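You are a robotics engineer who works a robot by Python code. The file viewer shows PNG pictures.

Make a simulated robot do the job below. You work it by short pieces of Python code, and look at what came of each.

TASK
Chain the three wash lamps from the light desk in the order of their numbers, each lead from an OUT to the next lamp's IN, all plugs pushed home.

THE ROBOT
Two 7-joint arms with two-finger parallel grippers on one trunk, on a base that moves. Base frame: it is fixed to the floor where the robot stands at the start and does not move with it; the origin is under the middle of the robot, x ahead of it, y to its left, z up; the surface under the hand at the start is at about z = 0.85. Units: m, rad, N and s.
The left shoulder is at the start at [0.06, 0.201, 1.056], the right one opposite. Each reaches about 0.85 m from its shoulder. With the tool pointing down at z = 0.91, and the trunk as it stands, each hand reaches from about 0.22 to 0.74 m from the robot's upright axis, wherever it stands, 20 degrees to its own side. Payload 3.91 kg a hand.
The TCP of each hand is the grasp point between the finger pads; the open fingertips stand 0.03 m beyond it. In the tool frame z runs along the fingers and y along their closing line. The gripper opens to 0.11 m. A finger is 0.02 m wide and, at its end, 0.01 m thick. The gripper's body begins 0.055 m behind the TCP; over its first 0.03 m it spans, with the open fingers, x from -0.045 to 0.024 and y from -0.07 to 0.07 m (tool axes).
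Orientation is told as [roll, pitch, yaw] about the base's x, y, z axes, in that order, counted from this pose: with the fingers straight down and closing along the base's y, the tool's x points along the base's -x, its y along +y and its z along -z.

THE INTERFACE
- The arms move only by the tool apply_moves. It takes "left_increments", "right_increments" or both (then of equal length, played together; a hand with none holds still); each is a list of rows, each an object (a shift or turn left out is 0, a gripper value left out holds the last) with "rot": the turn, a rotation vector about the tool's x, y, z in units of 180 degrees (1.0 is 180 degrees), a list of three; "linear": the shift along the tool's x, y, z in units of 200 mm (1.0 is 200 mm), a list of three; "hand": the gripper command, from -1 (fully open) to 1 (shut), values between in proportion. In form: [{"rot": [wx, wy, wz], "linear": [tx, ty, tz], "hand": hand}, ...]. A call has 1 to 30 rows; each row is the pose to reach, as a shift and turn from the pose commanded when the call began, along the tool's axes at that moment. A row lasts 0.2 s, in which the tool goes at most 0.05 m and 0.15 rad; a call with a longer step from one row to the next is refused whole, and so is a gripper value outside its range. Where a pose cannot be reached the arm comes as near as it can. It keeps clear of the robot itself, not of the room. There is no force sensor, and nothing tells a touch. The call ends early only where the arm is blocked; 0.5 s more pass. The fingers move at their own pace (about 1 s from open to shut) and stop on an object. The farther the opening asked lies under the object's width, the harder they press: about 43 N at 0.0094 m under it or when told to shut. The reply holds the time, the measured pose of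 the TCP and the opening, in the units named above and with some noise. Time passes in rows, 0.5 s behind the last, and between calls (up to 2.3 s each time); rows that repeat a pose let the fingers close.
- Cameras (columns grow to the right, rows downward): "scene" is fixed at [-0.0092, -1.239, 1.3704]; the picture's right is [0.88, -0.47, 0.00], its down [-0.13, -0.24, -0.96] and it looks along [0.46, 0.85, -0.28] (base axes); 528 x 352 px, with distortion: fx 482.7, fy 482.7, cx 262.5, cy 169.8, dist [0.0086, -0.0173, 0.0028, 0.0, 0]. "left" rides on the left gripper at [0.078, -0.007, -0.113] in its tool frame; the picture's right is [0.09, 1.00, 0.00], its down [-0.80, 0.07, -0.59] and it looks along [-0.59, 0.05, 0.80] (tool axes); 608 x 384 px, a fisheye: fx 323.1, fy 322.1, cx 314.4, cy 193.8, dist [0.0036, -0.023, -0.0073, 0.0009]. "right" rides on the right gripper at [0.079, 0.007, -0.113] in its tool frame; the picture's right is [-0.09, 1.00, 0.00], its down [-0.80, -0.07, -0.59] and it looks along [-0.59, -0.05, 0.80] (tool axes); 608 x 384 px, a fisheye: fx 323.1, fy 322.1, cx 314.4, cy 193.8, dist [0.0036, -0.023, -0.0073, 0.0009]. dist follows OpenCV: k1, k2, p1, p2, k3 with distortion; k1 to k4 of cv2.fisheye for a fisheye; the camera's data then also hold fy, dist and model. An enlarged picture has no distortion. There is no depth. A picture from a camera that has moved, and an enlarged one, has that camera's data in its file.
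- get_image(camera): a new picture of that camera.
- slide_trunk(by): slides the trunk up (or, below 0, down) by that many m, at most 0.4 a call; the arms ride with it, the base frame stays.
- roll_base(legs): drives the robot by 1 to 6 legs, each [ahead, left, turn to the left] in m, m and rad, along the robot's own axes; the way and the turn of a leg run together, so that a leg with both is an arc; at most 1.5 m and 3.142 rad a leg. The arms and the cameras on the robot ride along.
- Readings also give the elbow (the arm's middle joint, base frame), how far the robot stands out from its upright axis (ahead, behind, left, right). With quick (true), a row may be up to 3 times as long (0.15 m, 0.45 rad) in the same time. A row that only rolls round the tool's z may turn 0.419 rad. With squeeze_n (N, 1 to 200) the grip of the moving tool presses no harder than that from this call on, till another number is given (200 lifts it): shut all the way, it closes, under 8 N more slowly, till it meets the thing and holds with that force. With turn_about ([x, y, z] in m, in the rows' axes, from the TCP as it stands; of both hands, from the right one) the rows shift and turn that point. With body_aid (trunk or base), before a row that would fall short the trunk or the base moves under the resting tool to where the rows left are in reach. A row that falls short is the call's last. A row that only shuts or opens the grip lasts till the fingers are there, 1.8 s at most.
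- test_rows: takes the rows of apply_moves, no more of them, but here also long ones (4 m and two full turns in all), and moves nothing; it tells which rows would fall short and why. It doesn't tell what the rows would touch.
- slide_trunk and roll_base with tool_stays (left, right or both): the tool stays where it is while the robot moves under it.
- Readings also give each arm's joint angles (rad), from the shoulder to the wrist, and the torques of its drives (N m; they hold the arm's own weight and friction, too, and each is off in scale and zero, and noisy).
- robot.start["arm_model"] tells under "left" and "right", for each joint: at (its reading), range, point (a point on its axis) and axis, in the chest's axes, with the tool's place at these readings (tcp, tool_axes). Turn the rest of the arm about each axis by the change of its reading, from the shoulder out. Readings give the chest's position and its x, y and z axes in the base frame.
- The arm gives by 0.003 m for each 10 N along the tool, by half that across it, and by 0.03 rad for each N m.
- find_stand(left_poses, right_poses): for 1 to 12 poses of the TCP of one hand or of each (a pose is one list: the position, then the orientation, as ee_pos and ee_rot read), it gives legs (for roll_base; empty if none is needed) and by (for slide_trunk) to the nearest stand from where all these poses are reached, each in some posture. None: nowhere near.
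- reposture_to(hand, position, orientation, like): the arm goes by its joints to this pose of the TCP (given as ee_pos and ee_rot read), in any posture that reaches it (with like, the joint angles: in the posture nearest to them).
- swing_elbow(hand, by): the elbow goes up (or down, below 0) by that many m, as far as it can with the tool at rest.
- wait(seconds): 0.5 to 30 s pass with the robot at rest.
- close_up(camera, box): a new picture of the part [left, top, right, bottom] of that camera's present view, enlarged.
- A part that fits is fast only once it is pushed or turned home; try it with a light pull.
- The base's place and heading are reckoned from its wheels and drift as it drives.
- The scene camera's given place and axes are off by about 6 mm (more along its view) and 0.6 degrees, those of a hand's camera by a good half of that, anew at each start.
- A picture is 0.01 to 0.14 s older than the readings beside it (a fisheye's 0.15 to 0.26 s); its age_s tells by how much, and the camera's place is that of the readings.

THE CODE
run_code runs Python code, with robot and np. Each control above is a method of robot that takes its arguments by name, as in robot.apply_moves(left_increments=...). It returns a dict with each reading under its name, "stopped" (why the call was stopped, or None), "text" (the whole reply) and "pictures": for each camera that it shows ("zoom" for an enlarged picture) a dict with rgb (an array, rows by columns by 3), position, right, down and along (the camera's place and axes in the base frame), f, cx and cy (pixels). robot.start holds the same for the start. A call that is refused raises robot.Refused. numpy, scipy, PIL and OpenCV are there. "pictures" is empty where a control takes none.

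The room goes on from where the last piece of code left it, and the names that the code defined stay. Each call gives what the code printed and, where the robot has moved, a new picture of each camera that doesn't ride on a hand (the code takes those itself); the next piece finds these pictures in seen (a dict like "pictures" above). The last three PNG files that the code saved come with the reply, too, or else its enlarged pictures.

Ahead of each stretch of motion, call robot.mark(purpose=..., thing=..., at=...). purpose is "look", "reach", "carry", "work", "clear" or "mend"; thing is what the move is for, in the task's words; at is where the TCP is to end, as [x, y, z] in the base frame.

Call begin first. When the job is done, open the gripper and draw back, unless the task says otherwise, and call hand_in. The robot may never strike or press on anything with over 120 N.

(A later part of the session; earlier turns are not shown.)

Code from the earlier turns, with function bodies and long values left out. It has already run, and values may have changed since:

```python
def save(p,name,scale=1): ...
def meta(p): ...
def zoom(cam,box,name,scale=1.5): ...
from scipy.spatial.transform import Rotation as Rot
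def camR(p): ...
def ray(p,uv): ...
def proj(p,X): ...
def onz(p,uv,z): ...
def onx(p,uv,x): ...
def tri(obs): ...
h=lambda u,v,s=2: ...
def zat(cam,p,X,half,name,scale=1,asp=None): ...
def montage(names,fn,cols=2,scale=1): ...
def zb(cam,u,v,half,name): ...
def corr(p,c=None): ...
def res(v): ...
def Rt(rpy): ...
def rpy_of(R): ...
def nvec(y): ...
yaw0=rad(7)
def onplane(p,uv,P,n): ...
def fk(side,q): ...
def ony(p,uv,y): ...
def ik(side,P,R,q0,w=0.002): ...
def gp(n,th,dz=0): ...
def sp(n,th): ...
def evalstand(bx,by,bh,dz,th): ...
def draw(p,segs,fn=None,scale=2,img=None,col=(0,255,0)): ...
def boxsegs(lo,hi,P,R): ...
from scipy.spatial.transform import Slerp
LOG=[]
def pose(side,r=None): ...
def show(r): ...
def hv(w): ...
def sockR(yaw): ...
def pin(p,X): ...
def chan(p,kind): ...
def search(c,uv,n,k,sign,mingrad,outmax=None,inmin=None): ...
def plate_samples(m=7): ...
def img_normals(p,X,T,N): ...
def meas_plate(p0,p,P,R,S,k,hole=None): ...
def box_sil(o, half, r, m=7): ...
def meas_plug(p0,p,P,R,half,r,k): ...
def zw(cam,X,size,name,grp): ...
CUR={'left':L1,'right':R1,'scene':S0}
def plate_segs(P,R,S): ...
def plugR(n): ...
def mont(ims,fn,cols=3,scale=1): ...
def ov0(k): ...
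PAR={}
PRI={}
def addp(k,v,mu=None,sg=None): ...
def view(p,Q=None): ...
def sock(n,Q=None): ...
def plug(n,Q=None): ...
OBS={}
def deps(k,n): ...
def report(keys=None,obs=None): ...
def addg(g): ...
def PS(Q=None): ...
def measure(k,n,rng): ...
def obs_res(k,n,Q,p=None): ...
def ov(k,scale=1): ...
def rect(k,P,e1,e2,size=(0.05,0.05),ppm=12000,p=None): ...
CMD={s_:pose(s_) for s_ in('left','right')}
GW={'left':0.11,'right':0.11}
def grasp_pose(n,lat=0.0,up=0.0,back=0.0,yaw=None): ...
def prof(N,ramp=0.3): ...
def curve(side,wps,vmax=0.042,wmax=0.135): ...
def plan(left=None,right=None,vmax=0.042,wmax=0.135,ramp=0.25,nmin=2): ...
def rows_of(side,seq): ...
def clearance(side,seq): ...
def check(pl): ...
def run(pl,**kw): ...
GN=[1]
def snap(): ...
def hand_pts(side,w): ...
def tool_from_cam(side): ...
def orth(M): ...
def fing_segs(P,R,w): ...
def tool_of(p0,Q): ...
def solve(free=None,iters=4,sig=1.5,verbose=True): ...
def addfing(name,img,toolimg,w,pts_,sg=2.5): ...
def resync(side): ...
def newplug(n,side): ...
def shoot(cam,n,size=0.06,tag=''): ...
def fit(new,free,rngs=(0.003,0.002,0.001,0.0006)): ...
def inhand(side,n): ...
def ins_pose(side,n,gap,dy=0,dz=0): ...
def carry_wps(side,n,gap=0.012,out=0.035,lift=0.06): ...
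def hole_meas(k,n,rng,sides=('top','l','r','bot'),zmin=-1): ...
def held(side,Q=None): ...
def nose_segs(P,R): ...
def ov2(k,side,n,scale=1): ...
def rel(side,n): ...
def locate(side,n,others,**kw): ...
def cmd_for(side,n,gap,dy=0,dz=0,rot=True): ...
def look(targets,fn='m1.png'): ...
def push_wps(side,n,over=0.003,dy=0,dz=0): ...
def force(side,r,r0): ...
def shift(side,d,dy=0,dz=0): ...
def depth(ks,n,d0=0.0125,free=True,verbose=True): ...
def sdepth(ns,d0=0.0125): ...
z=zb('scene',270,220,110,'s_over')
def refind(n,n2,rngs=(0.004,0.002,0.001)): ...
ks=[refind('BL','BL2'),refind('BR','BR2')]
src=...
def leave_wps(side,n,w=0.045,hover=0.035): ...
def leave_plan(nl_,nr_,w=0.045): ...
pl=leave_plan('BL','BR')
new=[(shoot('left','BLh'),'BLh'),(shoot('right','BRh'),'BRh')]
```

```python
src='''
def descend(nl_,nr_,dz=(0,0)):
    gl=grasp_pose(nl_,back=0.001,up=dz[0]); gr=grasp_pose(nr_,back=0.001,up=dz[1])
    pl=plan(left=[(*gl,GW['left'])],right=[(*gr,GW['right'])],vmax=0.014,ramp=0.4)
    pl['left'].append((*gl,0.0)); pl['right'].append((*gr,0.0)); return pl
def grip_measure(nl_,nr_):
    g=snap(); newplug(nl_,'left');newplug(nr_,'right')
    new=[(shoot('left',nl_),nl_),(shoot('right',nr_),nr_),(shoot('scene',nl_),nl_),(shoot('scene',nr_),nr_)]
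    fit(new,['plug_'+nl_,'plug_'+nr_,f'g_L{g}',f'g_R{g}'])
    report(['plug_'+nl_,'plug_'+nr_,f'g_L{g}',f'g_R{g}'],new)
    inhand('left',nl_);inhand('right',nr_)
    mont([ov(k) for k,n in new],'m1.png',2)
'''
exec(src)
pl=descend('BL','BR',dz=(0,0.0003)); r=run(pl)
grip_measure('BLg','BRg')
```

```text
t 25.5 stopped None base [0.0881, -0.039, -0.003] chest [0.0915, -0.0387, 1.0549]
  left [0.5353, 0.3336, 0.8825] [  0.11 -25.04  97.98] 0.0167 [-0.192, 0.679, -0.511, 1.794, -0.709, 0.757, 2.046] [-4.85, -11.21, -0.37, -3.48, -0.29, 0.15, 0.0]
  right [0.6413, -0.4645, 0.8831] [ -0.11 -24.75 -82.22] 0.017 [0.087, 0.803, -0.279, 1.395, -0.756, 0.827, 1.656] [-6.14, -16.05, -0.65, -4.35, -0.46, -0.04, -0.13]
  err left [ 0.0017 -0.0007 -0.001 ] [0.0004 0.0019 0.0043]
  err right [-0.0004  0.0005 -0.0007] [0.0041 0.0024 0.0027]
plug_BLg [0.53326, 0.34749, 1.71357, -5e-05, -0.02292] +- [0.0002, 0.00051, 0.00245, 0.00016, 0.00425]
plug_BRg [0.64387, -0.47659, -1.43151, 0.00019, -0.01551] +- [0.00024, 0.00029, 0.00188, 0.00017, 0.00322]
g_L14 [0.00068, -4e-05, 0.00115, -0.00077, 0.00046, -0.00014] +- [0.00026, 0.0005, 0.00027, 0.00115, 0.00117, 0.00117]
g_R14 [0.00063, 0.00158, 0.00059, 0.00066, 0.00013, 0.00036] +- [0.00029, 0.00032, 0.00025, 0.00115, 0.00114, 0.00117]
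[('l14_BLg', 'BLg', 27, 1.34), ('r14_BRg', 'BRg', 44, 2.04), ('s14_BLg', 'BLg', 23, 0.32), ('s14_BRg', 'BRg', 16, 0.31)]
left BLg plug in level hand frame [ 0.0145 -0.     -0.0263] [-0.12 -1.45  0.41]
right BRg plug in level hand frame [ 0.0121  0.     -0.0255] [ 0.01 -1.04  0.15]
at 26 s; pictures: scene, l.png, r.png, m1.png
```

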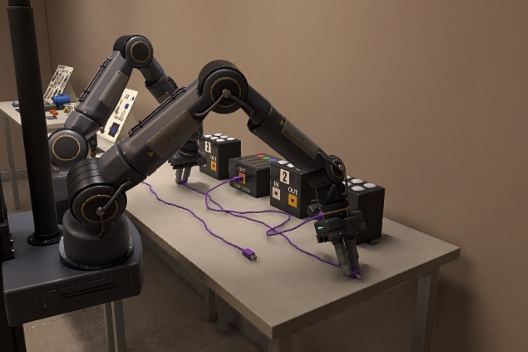

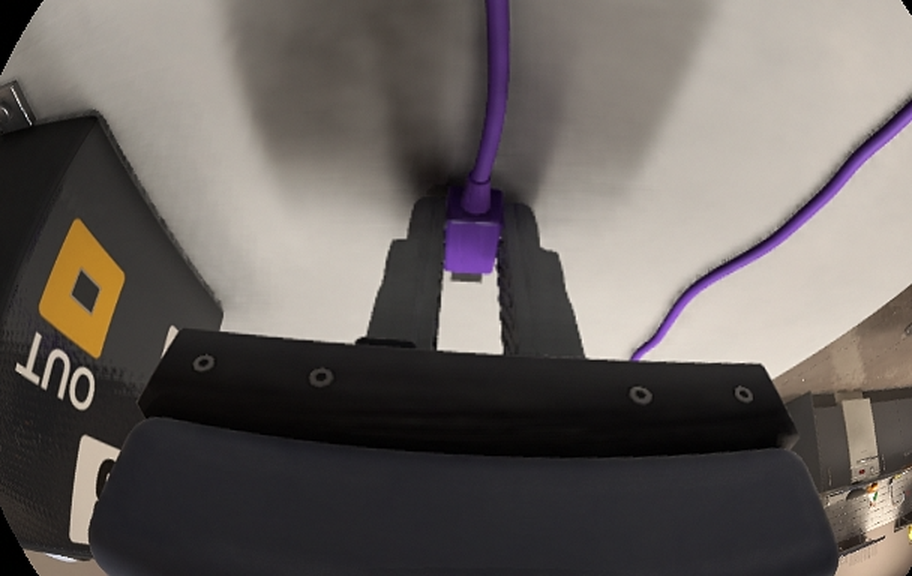

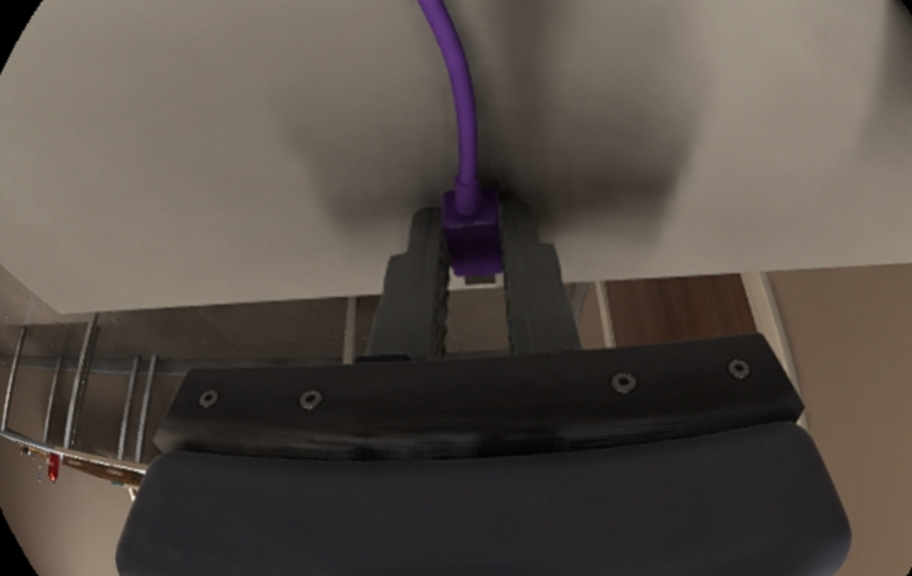

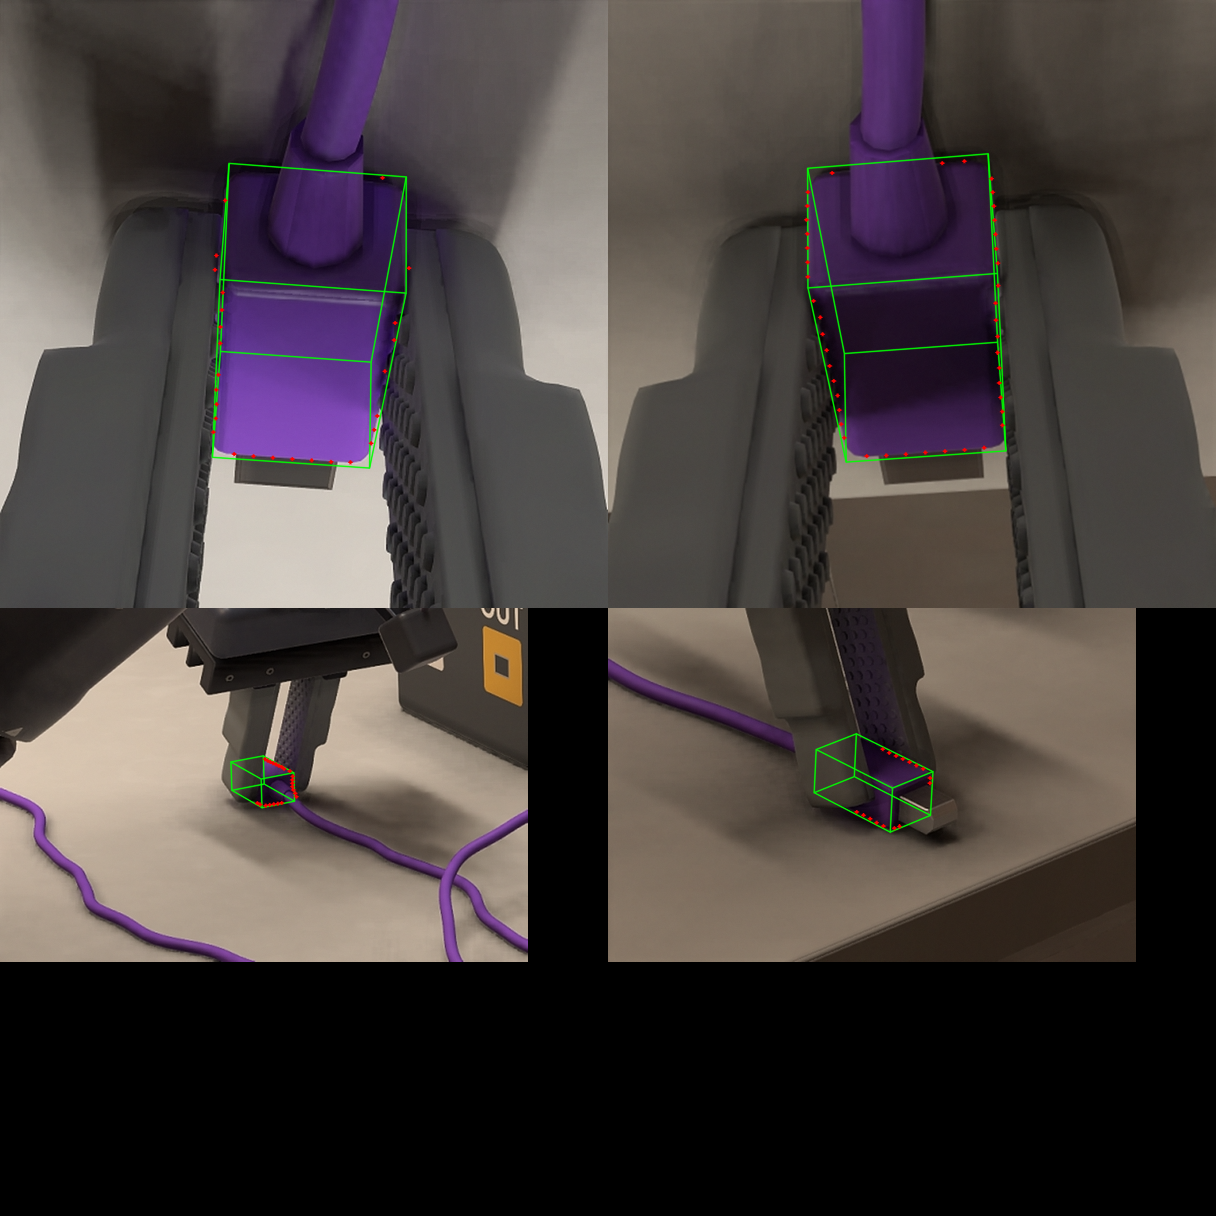

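```python
src='''
def regrip(side,n,n0):
    mu=PAR['plug_'+n0].copy(); mu[2]=rpy_of(tool_of(CUR[side],PAR)[1])[2]; mu[3:]=0
    PRI['plug_'+n]=(mu,np.array([.002,.0006,.006,.0001,.001]))
    for it in range(2):
        solve(free=['plug_'+n,'g_'+CUR[side]['grp']],iters=3,sig=2.0)
        for (k,nn) in list(OBS):
            if nn==n: measure(k,n,0.0007)
    print(PAR['plug_'+n].round(4),PAR['g_'+CUR[side]['grp']].round(4)); inhand(side,n)
'''
exec(src)
regrip('left','BLg','BL');regrip('right','BRg','BR')
def wps2(side,n,pts_):
    P0_,R0_=CMD[side]; P1,R1_=ins_pose(side,n,0.012); sl=Slerp([0,1],Rot.from_matrix([R0_,R1_]))
    return [(np.array(p),sl(s).as_matrix()) for p,s in pts_]+[(P1,R1_)]
print(ins_pose('left','2i',0.012)[0],ins_pose('right','1o',0.012)[0])
wl=wps2('left','2i',[([0.533,0.32,0.925],0.03),([0.545,0.17,0.975],0.42),([0.585,0.02,0.965],0.85),([0.63,-0.033,0.936],0.98)])
wr=wps2('right','1o',[([0.641,-0.458,0.918],0.04),([0.648,-0.40,0.952],0.52),([0.668,-0.343,0.935],0.96)])
pl=plan(left=wl,right=wr,vmax=0.035,wmax=0.12); check(pl)
for s_ in pl:
    print(np.array([np.r_[P,np.degrees(rpy_of(R))] for P,R,w in pl[s_]]).round(3))
```

```text
[ 0.533   0.3463  1.7033  0.     -0.0001] [ 0.0003 -0.0001  0.0002 -0.0001  0.     -0.    ]
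left BLg plug in level hand frame [ 0.0133  0.     -0.0254] [-0.09 -0.11 -0.19]
[ 0.644  -0.4767 -1.4326  0.0001 -0.0002] [ 0.0008  0.0007 -0.0002  0.0004 -0.0002  0.0003]
right BRg plug in level hand frame [ 0.0113  0.0001 -0.0249] [-0.   -0.14  0.09]
[ 0.6529 -0.0363  0.925 ] [ 0.6915 -0.3331  0.9246]
left 19 rows {'fing-table': (0.0062, 0), 'fing-box': (0.0325, 18), 'body-table': (0.0774, 0), 'body-box': (0.0365, 18), 'cam-table': (0.0839, 0), 'cam-box': (0.1031, 0)}
right 19 rows {'fing-table': (0.0062, 0), 'fing-box': (0.0305, 18), 'body-table': (0.0773, 0), 'body-box': (0.0345, 18), 'cam-table': (0.0839, 0), 'cam-box': (0.0964, 0)}
hand gap 0.187
every row is in reach
[[  0.534   0.333   0.888   0.    -25.     97.631]
 [  0.533   0.33    0.902   0.001 -25.     97.011]
 [  0.533   0.321   0.924   0.005 -24.999  95.209]
 [  0.534   0.296   0.943   0.015 -24.998  89.878]
 [  0.536   0.267   0.956   0.028 -24.994  83.094]
 [  0.538   0.238   0.965   0.04  -24.99   76.253]
 [  0.541   0.21    0.971   0.052 -24.984  69.412]
 [  0.544   0.182   0.975   0.062 -24.976  62.571]
 [  0.547   0.154   0.975   0.072 -24.968  55.732]
 [  0.552   0.128   0.974   0.08  -24.959  48.892]
 [  0.557   0.102   0.973   0.087 -24.949  42.053]
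 [  0.564   0.077   0.971   0.093 -24.938  35.215]
 [  0.573   0.051   0.969   0.098 -24.926  28.377]
 [  0.584   0.023   0.965   0.1   -24.914  21.54 ]
 [  0.599  -0.005   0.957   0.102 -24.904  15.384]
 [  0.618  -0.026   0.944   0.102 -24.896  10.923]
 [  0.637  -0.035   0.933   0.101 -24.891   8.279]
 [  0.649  -0.036   0.927   0.101 -24.89    7.371]
 [  0.653  -0.036   0.925   0.101 -24.889   7.178]]
[[  0.642  -0.464   0.888  -0.    -25.    -82.112]
 [  0.641  -0.462   0.901  -0.002 -24.998 -81.091]
 [  0.641  -0.457   0.92   -0.005 -24.994 -78.102]
 [  0.641  -0.448   0.93   -0.012 -24.987 -72.498]
 [  0.642  -0.44    0.938  -0.018 -24.977 -66.316]
 [  0.643  -0.431   0.943  -0.023 -24.968 -60.082]
 [  0.644  -0.423   0.947  -0.027 -24.957 -53.849]
 [  0.645  -0.416   0.95   -0.029 -24.947 -47.616]
 [  0.647  -0.407   0.952  -0.03  -24.936 -41.383]
 [  0.648  -0.399   0.952  -0.03  -24.925 -35.152]
 [  0.65   -0.391   0.951  -0.029 -24.915 -28.92 ]
 [  0.651  -0.383   0.95   -0.026 -24.904 -22.69 ]
 [  0.653  -0.375   0.948  -0.022 -24.894 -16.459]
 [  0.656  -0.366   0.945  -0.017 -24.884 -10.23 ]
 [  0.66   -0.357   0.942  -0.011 -24.875  -4.063]
 [  0.665  -0.347   0.937  -0.005 -24.868   1.489]
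 [  0.677  -0.338   0.931  -0.    -24.863   5.245]
 [  0.688  -0.334   0.926   0.002 -24.861   6.565]
 [  0.692  -0.333   0.925   0.002 -24.861   6.947]]
at 26 s; pictures: scene
```

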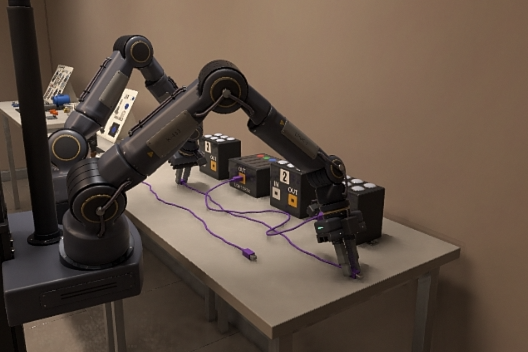

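```python
robot.mark(purpose='carry',thing='second lead, to lamp 1 OUT and lamp 2 IN',at=pl['right'][-1][0].round(4).tolist())
r=run(pl)
look({'left':('2i',['2o']),'right':('1o',['2o'])})
z=zb('scene',270,220,110,'s_over'); z['cam']='scene'; save(z,'ov.png',2.4)
```

```text
t 29.8 stopped None base [0.0881, -0.039, -0.003] chest [0.0906, -0.0401, 1.0551]
  left [0.6568, -0.0369, 0.9253] [ -0.29 -25.21   7.79] 0.0167 [-0.492, 0.887, -0.023, 1.52, -0.888, 0.7, 1.225] [-5.87, -14.1, 1.39, -4.47, -0.35, -0.3, 0.06]
  right [0.6896, -0.335, 0.9221] [  0.34 -24.81   6.99] 0.0167 [0.393, 0.675, 0.325, 1.532, -0.737, 0.583, 0.164] [-5.14, -14.67, 2.41, -4.34, -0.15, -0.55, -0.17]
  err left [ 0.0039 -0.0006  0.0003] [-0.0053 -0.0064  0.0079]
  err right [-0.0019 -0.0019 -0.0025] [0.0053 0.0015 0.0032]
left 2i nose tip vs socket (mm) [-8.52 -1.17  1.01] deg [-0.32 -0.32  0.46]
left 2i nose tip vs socket (mm) [-8.66 -1.15  1.1 ] deg [-0.3  -0.33  0.44]
  g [ 0.0008  0.0002 -0.0005  0.0007  0.0001  0.0001] [('l15_2o', 28, np.float64(0.22))]
right 1o nose tip vs socket (mm) [-12.94  -1.23  -0.91] deg [ 0.33 -0.    0.16]
right 1o nose tip vs socket (mm) [-13.06  -1.47  -0.83] deg [ 0.32 -0.03  0.16]
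  g [ 0.0002  0.0003 -0.0006 -0.0002  0.0002 -0.0002] [('r15_2o', 28, np.float64(0.47))]
at 30 s; pictures: scene, m1.png, m2.png, ov.png
```

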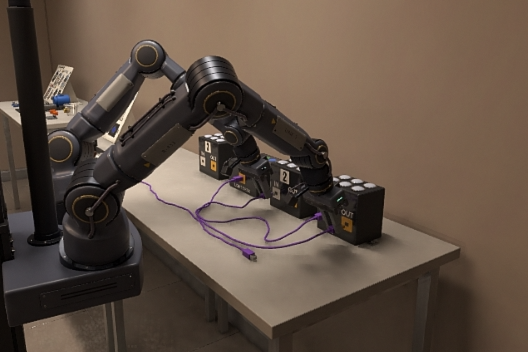

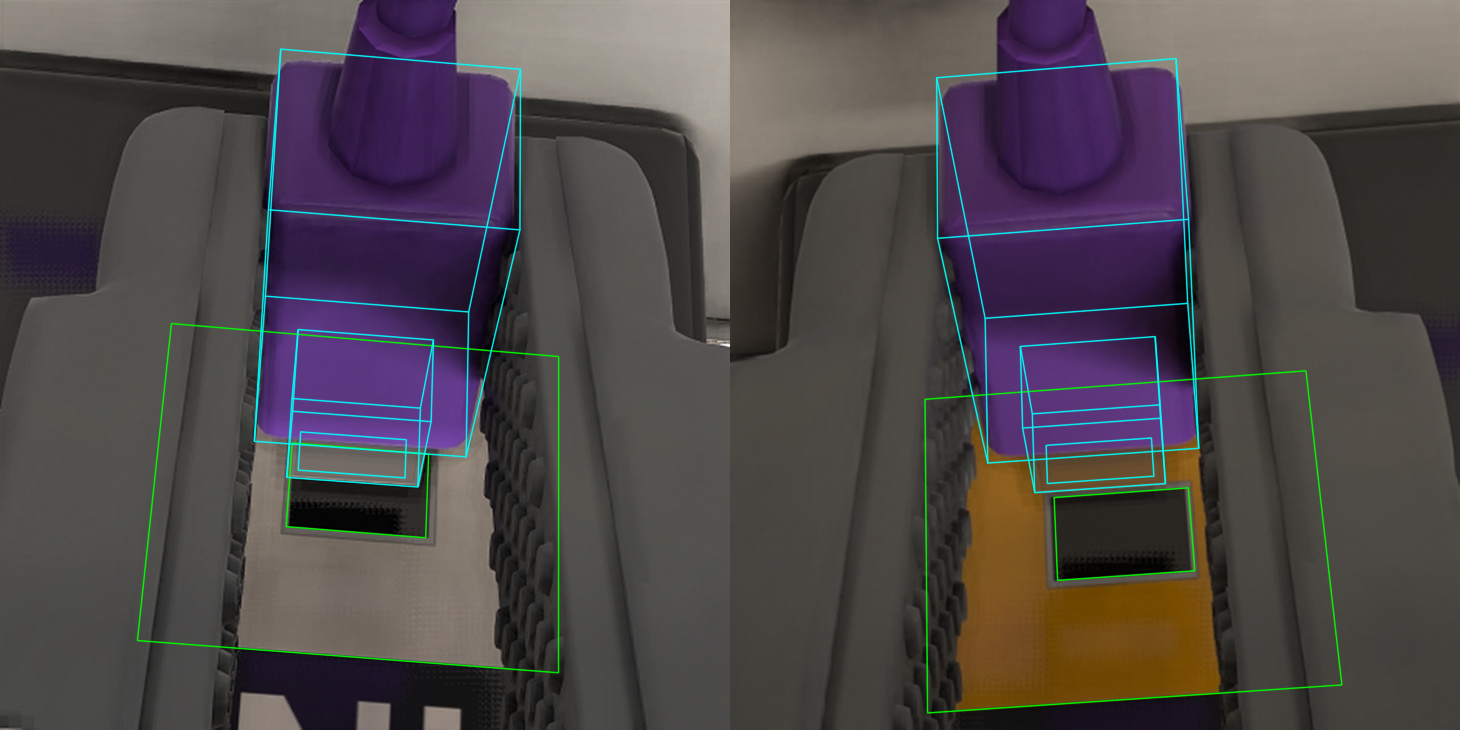

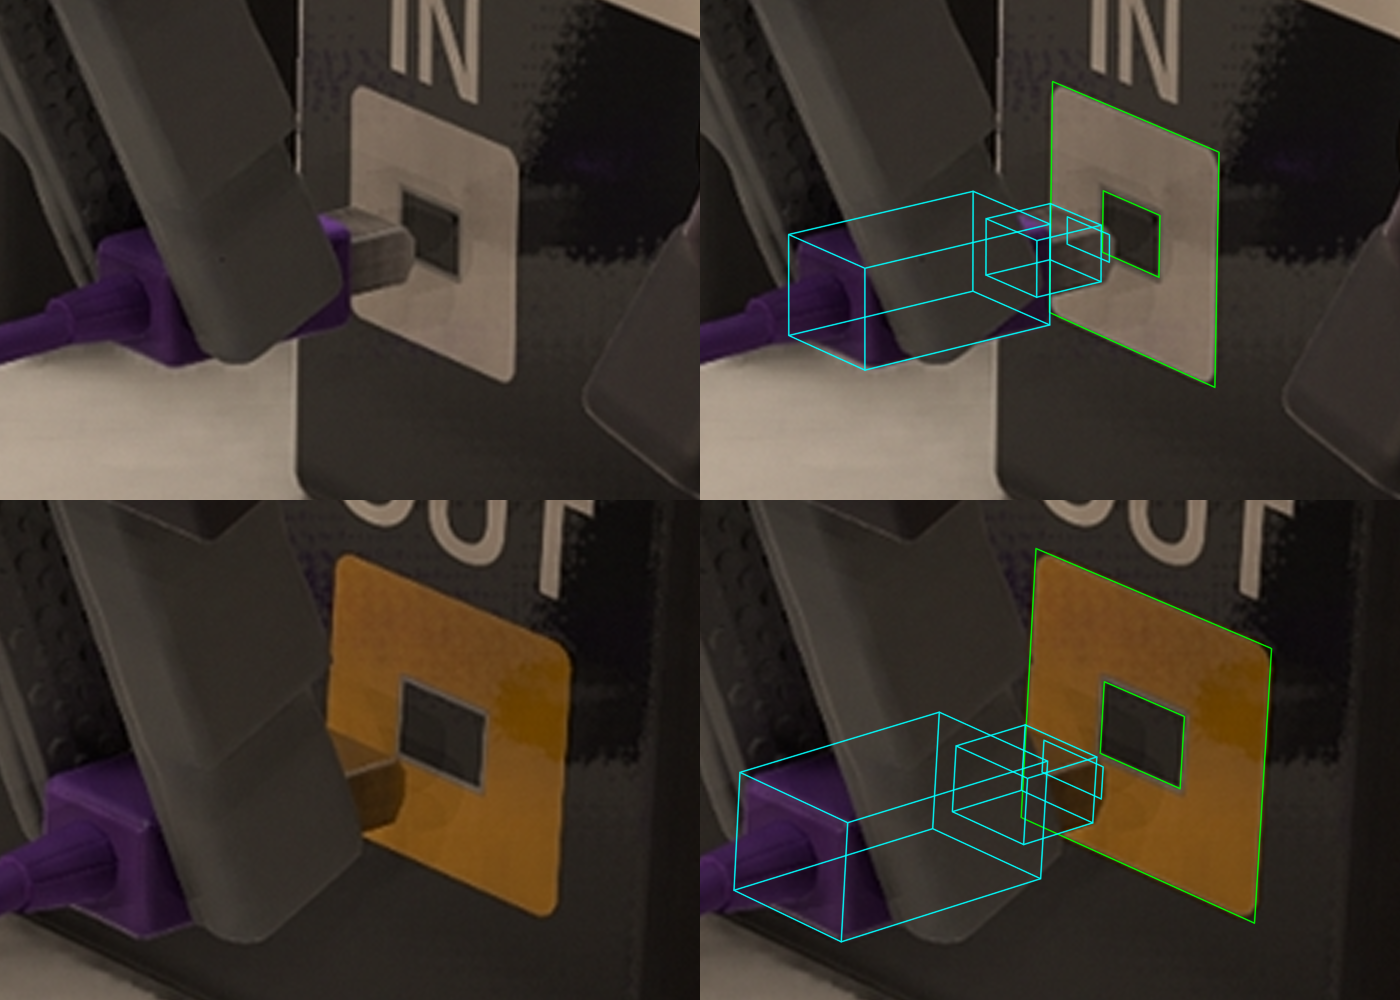

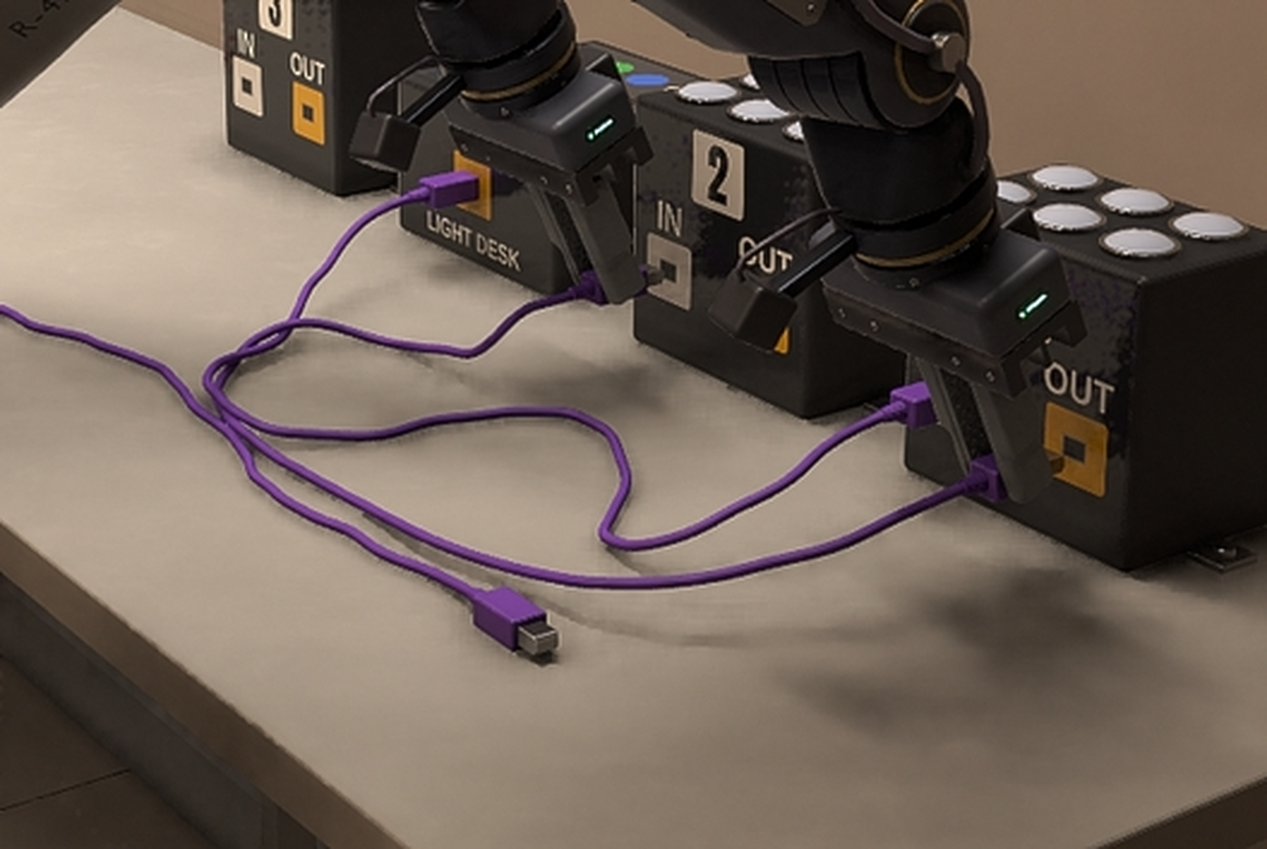

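```python
pl=plan(left=[cmd_for('left','2i',0.0025,dy=-0.0003,dz=0.0006)],right=[cmd_for('right','1o',0.003)],vmax=0.005,nmin=3)
r=run(pl)
look({'left':('2i',['2o']),'right':('1o',['2o'])})
for n in('2i','1o'): depth([f's{GN[0]}_{n}'],n,-0.0025)
```

```text
t 30.8 stopped None base [0.0881, -0.039, -0.003] chest [0.0908, -0.0399, 1.0551]
  left [0.6621, -0.0353, 0.9251] [  0.29 -24.75   7.1 ] 0.0167 [-0.476, 0.899, -0.01, 1.489, -0.876, 0.719, 1.185] [-5.32, -14.05, 1.88, -4.92, -0.23, -0.25, 0.01]
  right [0.6999, -0.3322, 0.9233] [ -0.46 -24.81   7.22] 0.0167 [0.365, 0.698, 0.312, 1.496, -0.747, 0.597, 0.176] [-5.79, -16.12, 2.74, -4.63, -0.08, -0.36, -0.14]
  err left [ 0.0031 -0.0008  0.0004] [-0.0018 -0.0036  0.0077]
  err right [-0.0014 -0.002  -0.0021] [-0.0018  0.0003  0.0042]
left 2i nose tip vs socket (mm) [-1.96 -0.27  0.06] deg [0.17 0.23 0.06]
left 2i nose tip vs socket (mm) [-2.03 -0.29  0.05] deg [0.16 0.22 0.06]
  g [ 0.0006  0.0004 -0.0002  0.0002 -0.0001  0.0004] [('l16_2o', 28, np.float64(0.29))]
right 1o nose tip vs socket (mm) [-2.54  0.74 -0.2 ] deg [-0.4  -0.04  0.15]
right 1o nose tip vs socket (mm) [-2.56  0.74 -0.33] deg [-0.39 -0.08  0.13]
  g [ 0.0008 -0.001  -0.0006  0.0005  0.0003 -0.0013] [('r16_2o', 28, np.float64(0.52))]
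['s16_2i'] 2i depth mm [-1.42 -0.   -0.21] deg [0.04 0.  ] n 25 med 0.22
['s16_1o'] 1o depth mm [-3.19  0.    0.05] deg [ 0.11 -0.  ] n 16 med 0.15
at 31 s; pictures: scene, r.png, m1.png, m2.png
```

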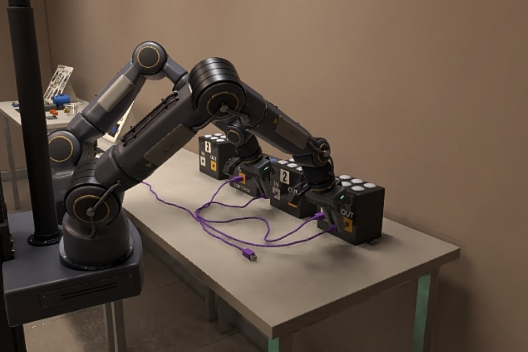

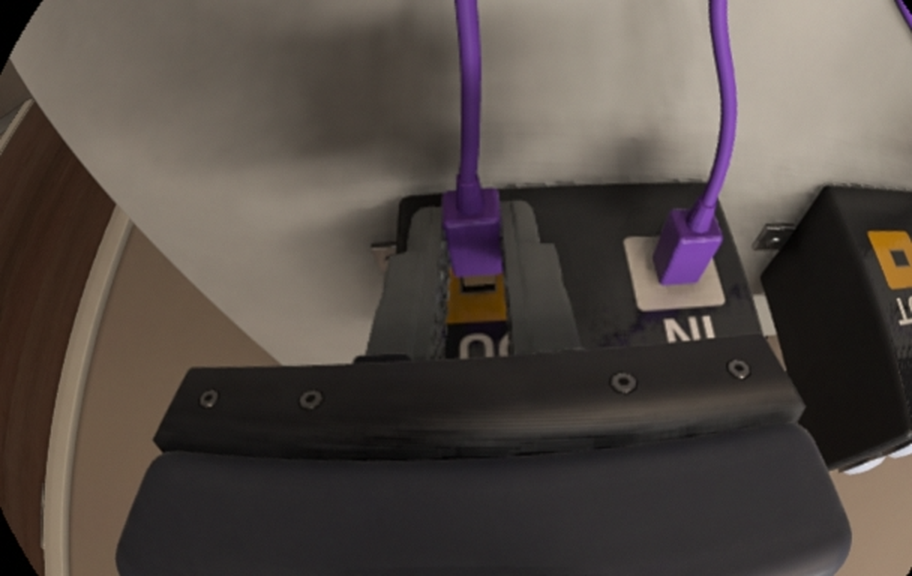

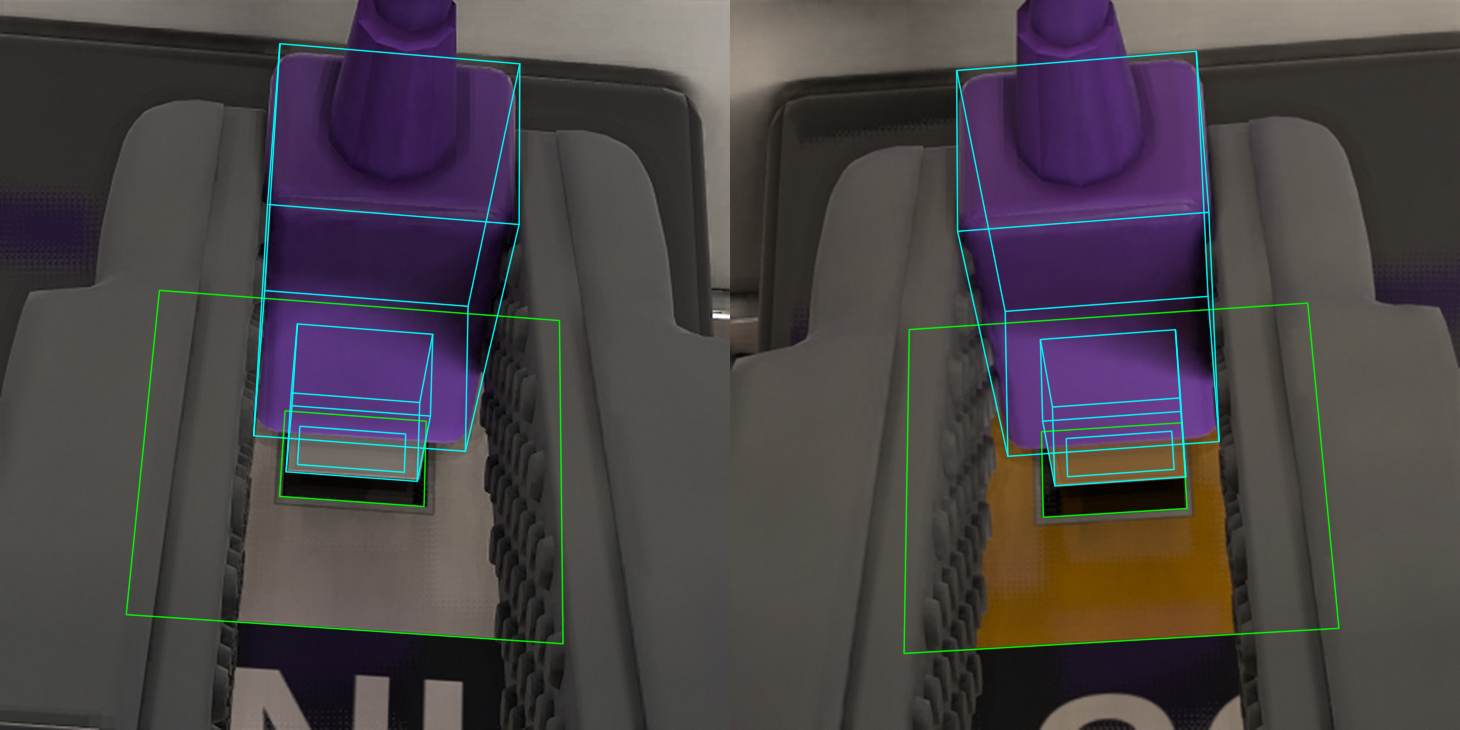

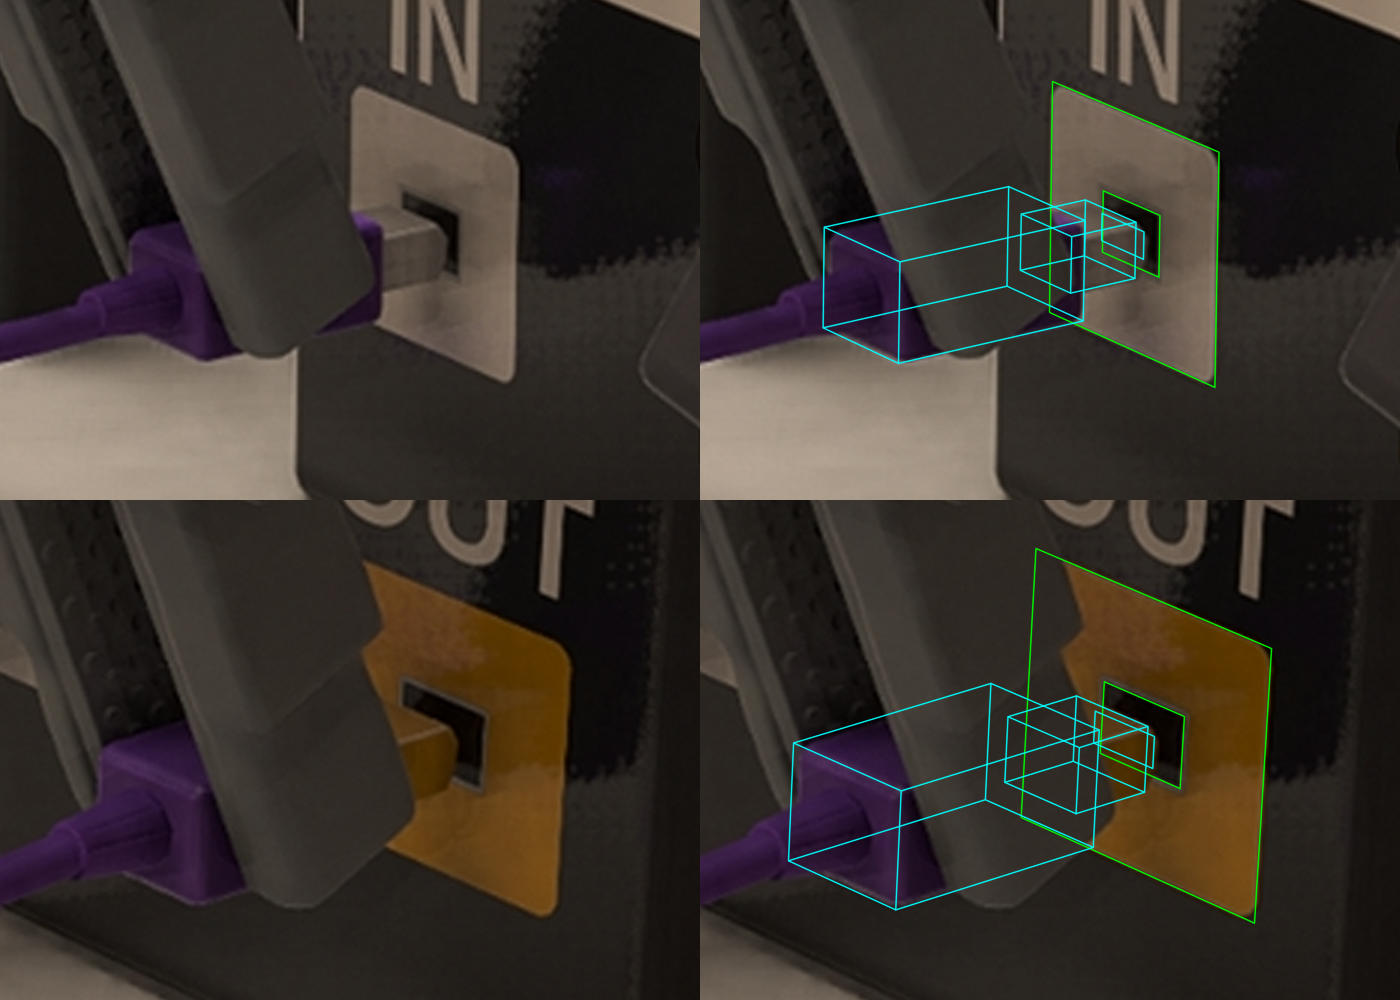

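```python
rfree=LOG[-1]
pl=plan(left=push_wps('left','2i',over=0.0105),right=push_wps('right','1o',over=0.011,dy=0.0002,dz=-0.0001),vmax=0.0042,nmin=5)
robot.mark(purpose='work',thing='push the second lead home in lamp 1 OUT and lamp 2 IN',at=ins_pose('right','1o',-0.013)[0].round(4).tolist())
r=run(pl)
print([force(s_,LOG[-1],rfree) for s_ in('left','right')])
sdepth(['2i','1o'])
```

```text
t 33.1 stopped None base [0.0877, -0.039, -0.003] chest [0.0865, -0.0398, 1.0543]
  left [0.6778, -0.0327, 0.9263] [  0.63 -23.61   6.88] 0.0167 [-0.433, 0.939, 0.019, 1.395, -0.834, 0.766, 1.098] [-1.46, -16.62, -2.1, -12.18, -2.93, -2.52, 0.02]
  right [0.7157, -0.331, 0.9248] [ -0.17 -23.95   7.22] 0.0167 [0.349, 0.757, 0.323, 1.388, -0.726, 0.668, 0.143] [-8.82, -16.78, 4.57, -10.48, -0.78, -4.0, -0.14]
  err left [-0.0068 -0.0016  0.0016] [0.0012 0.0169 0.0062]
  err right [-0.0123 -0.0036 -0.0009] [0.0009 0.0157 0.0063]
[array([21.9, -1.4, -2.7]), array([18.8, -2.1, -2.1])]
['s17_2i'] 2i depth mm [12.72  0.    0.06] deg [1.47 0.  ] n 24 med 0.27
['s17_1o'] 1o depth mm [13.22  0.    0.06] deg [ 0.62 -0.  ] n 17 med 0.22
at 33 s; pictures: scene, m2.png
```

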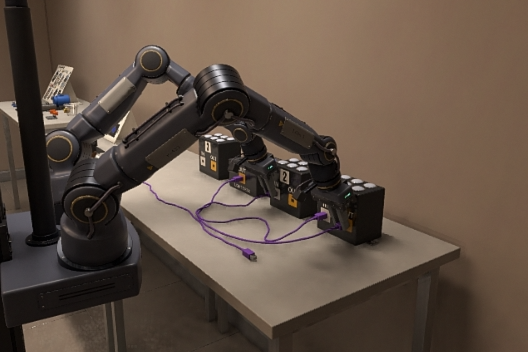

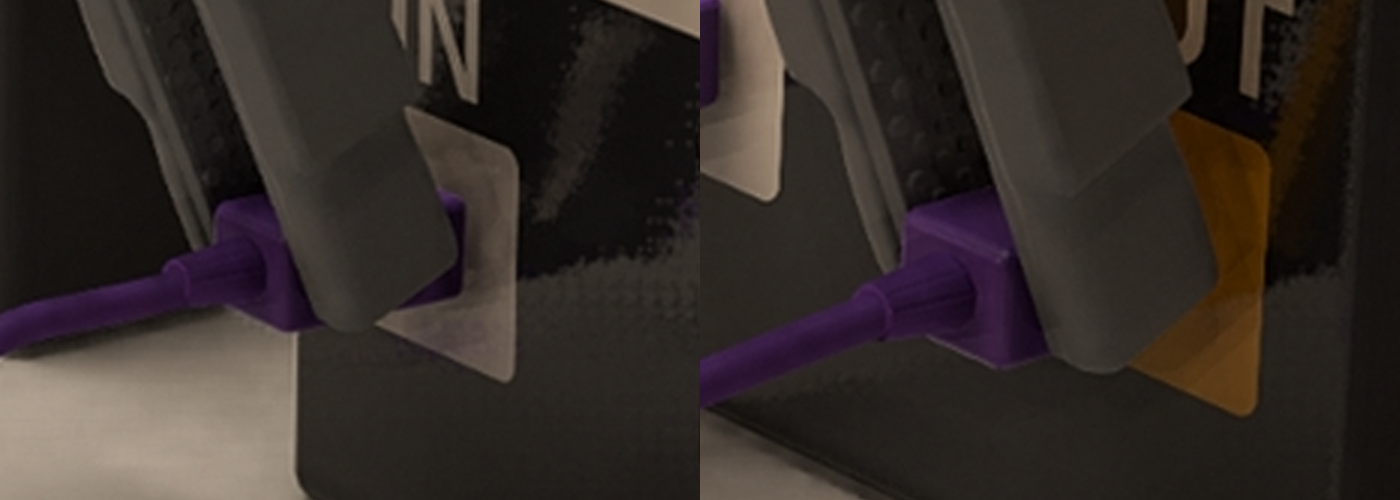

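```python
pl=plan(left=[shift('left',-0.0113-0.0038)],right=[shift('right',-0.0113-0.003)],vmax=0.006,nmin=3)
robot.mark(purpose='work',thing='try the second lead\'s plugs with a light pull',at=pl['right'][-1][0].round(4).tolist())
r=run(pl)
print([force(s_,LOG[-1],rfree) for s_ in('left','right')])
sdepth(['2i','1o','D','1i'])
ks=[refind('AL','AL2'),refind('AR','AR2')]
mont([ov(k,1.3) for k in ks],'m1.png',2)
z=zb('scene',250,220,130,'s_over'); z['cam']='scene'; save(z,'ov.png',2.4)
```

```text
t 34.1 stopped None base [0.0847, -0.0396, 0.001] chest [0.0924, -0.0396, 1.0559]
  left [0.6779, -0.0333, 0.9251] [  0.11 -25.04   7.16] 0.0167 [-0.459, 0.918, -0.009, 1.445, -0.864, 0.724, 1.148] [-6.19, -14.0, 1.79, -2.56, 0.31, 0.44, 0.09]
  right [0.7161, -0.3314, 0.9252] [  0.06 -24.92   7.1 ] 0.0167 [0.356, 0.73, 0.318, 1.435, -0.731, 0.623, 0.155] [-5.0, -15.37, 1.81, -3.4, -0.15, 0.11, -0.14]
  err left [ 0.0082 -0.0004  0.0004] [-0.0039 -0.0089  0.0075]
  err right [ 0.0023 -0.0022 -0.0005] [ 0.0066 -0.0007  0.006 ]
[array([-5.4,  1.7,  0.7]), array([-1.6, -0.4, -1.9])]
['s18_2i'] 2i depth mm [12.81  0.    0.21] deg [ 0.15 -0.  ] n 24 med 0.24
['s18_1o'] 1o depth mm [13.19 -0.   -0.03] deg [-0.06  0.  ] n 16 med 0.13
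['s18_D'] D depth mm [12.72  0.    0.27] deg [-0.17 -0.  ] n 44 med 0.29
['s18_1i'] 1i depth mm [12.79  0.    0.12] deg [ 0.01 -0.  ] n 44 med 0.31
AL [ 0.3974  0.5425  1.669   0.     -0.0001] [ 0.3974  0.5425  1.669   0.     -0.0001] 0
AR [ 0.4825 -0.284  -1.4662  0.      0.0004] [ 0.4825 -0.2836 -1.4729  0.     -0.0003] 35
at 34 s; pictures: scene, m2.png, m1.png, ov.png
```

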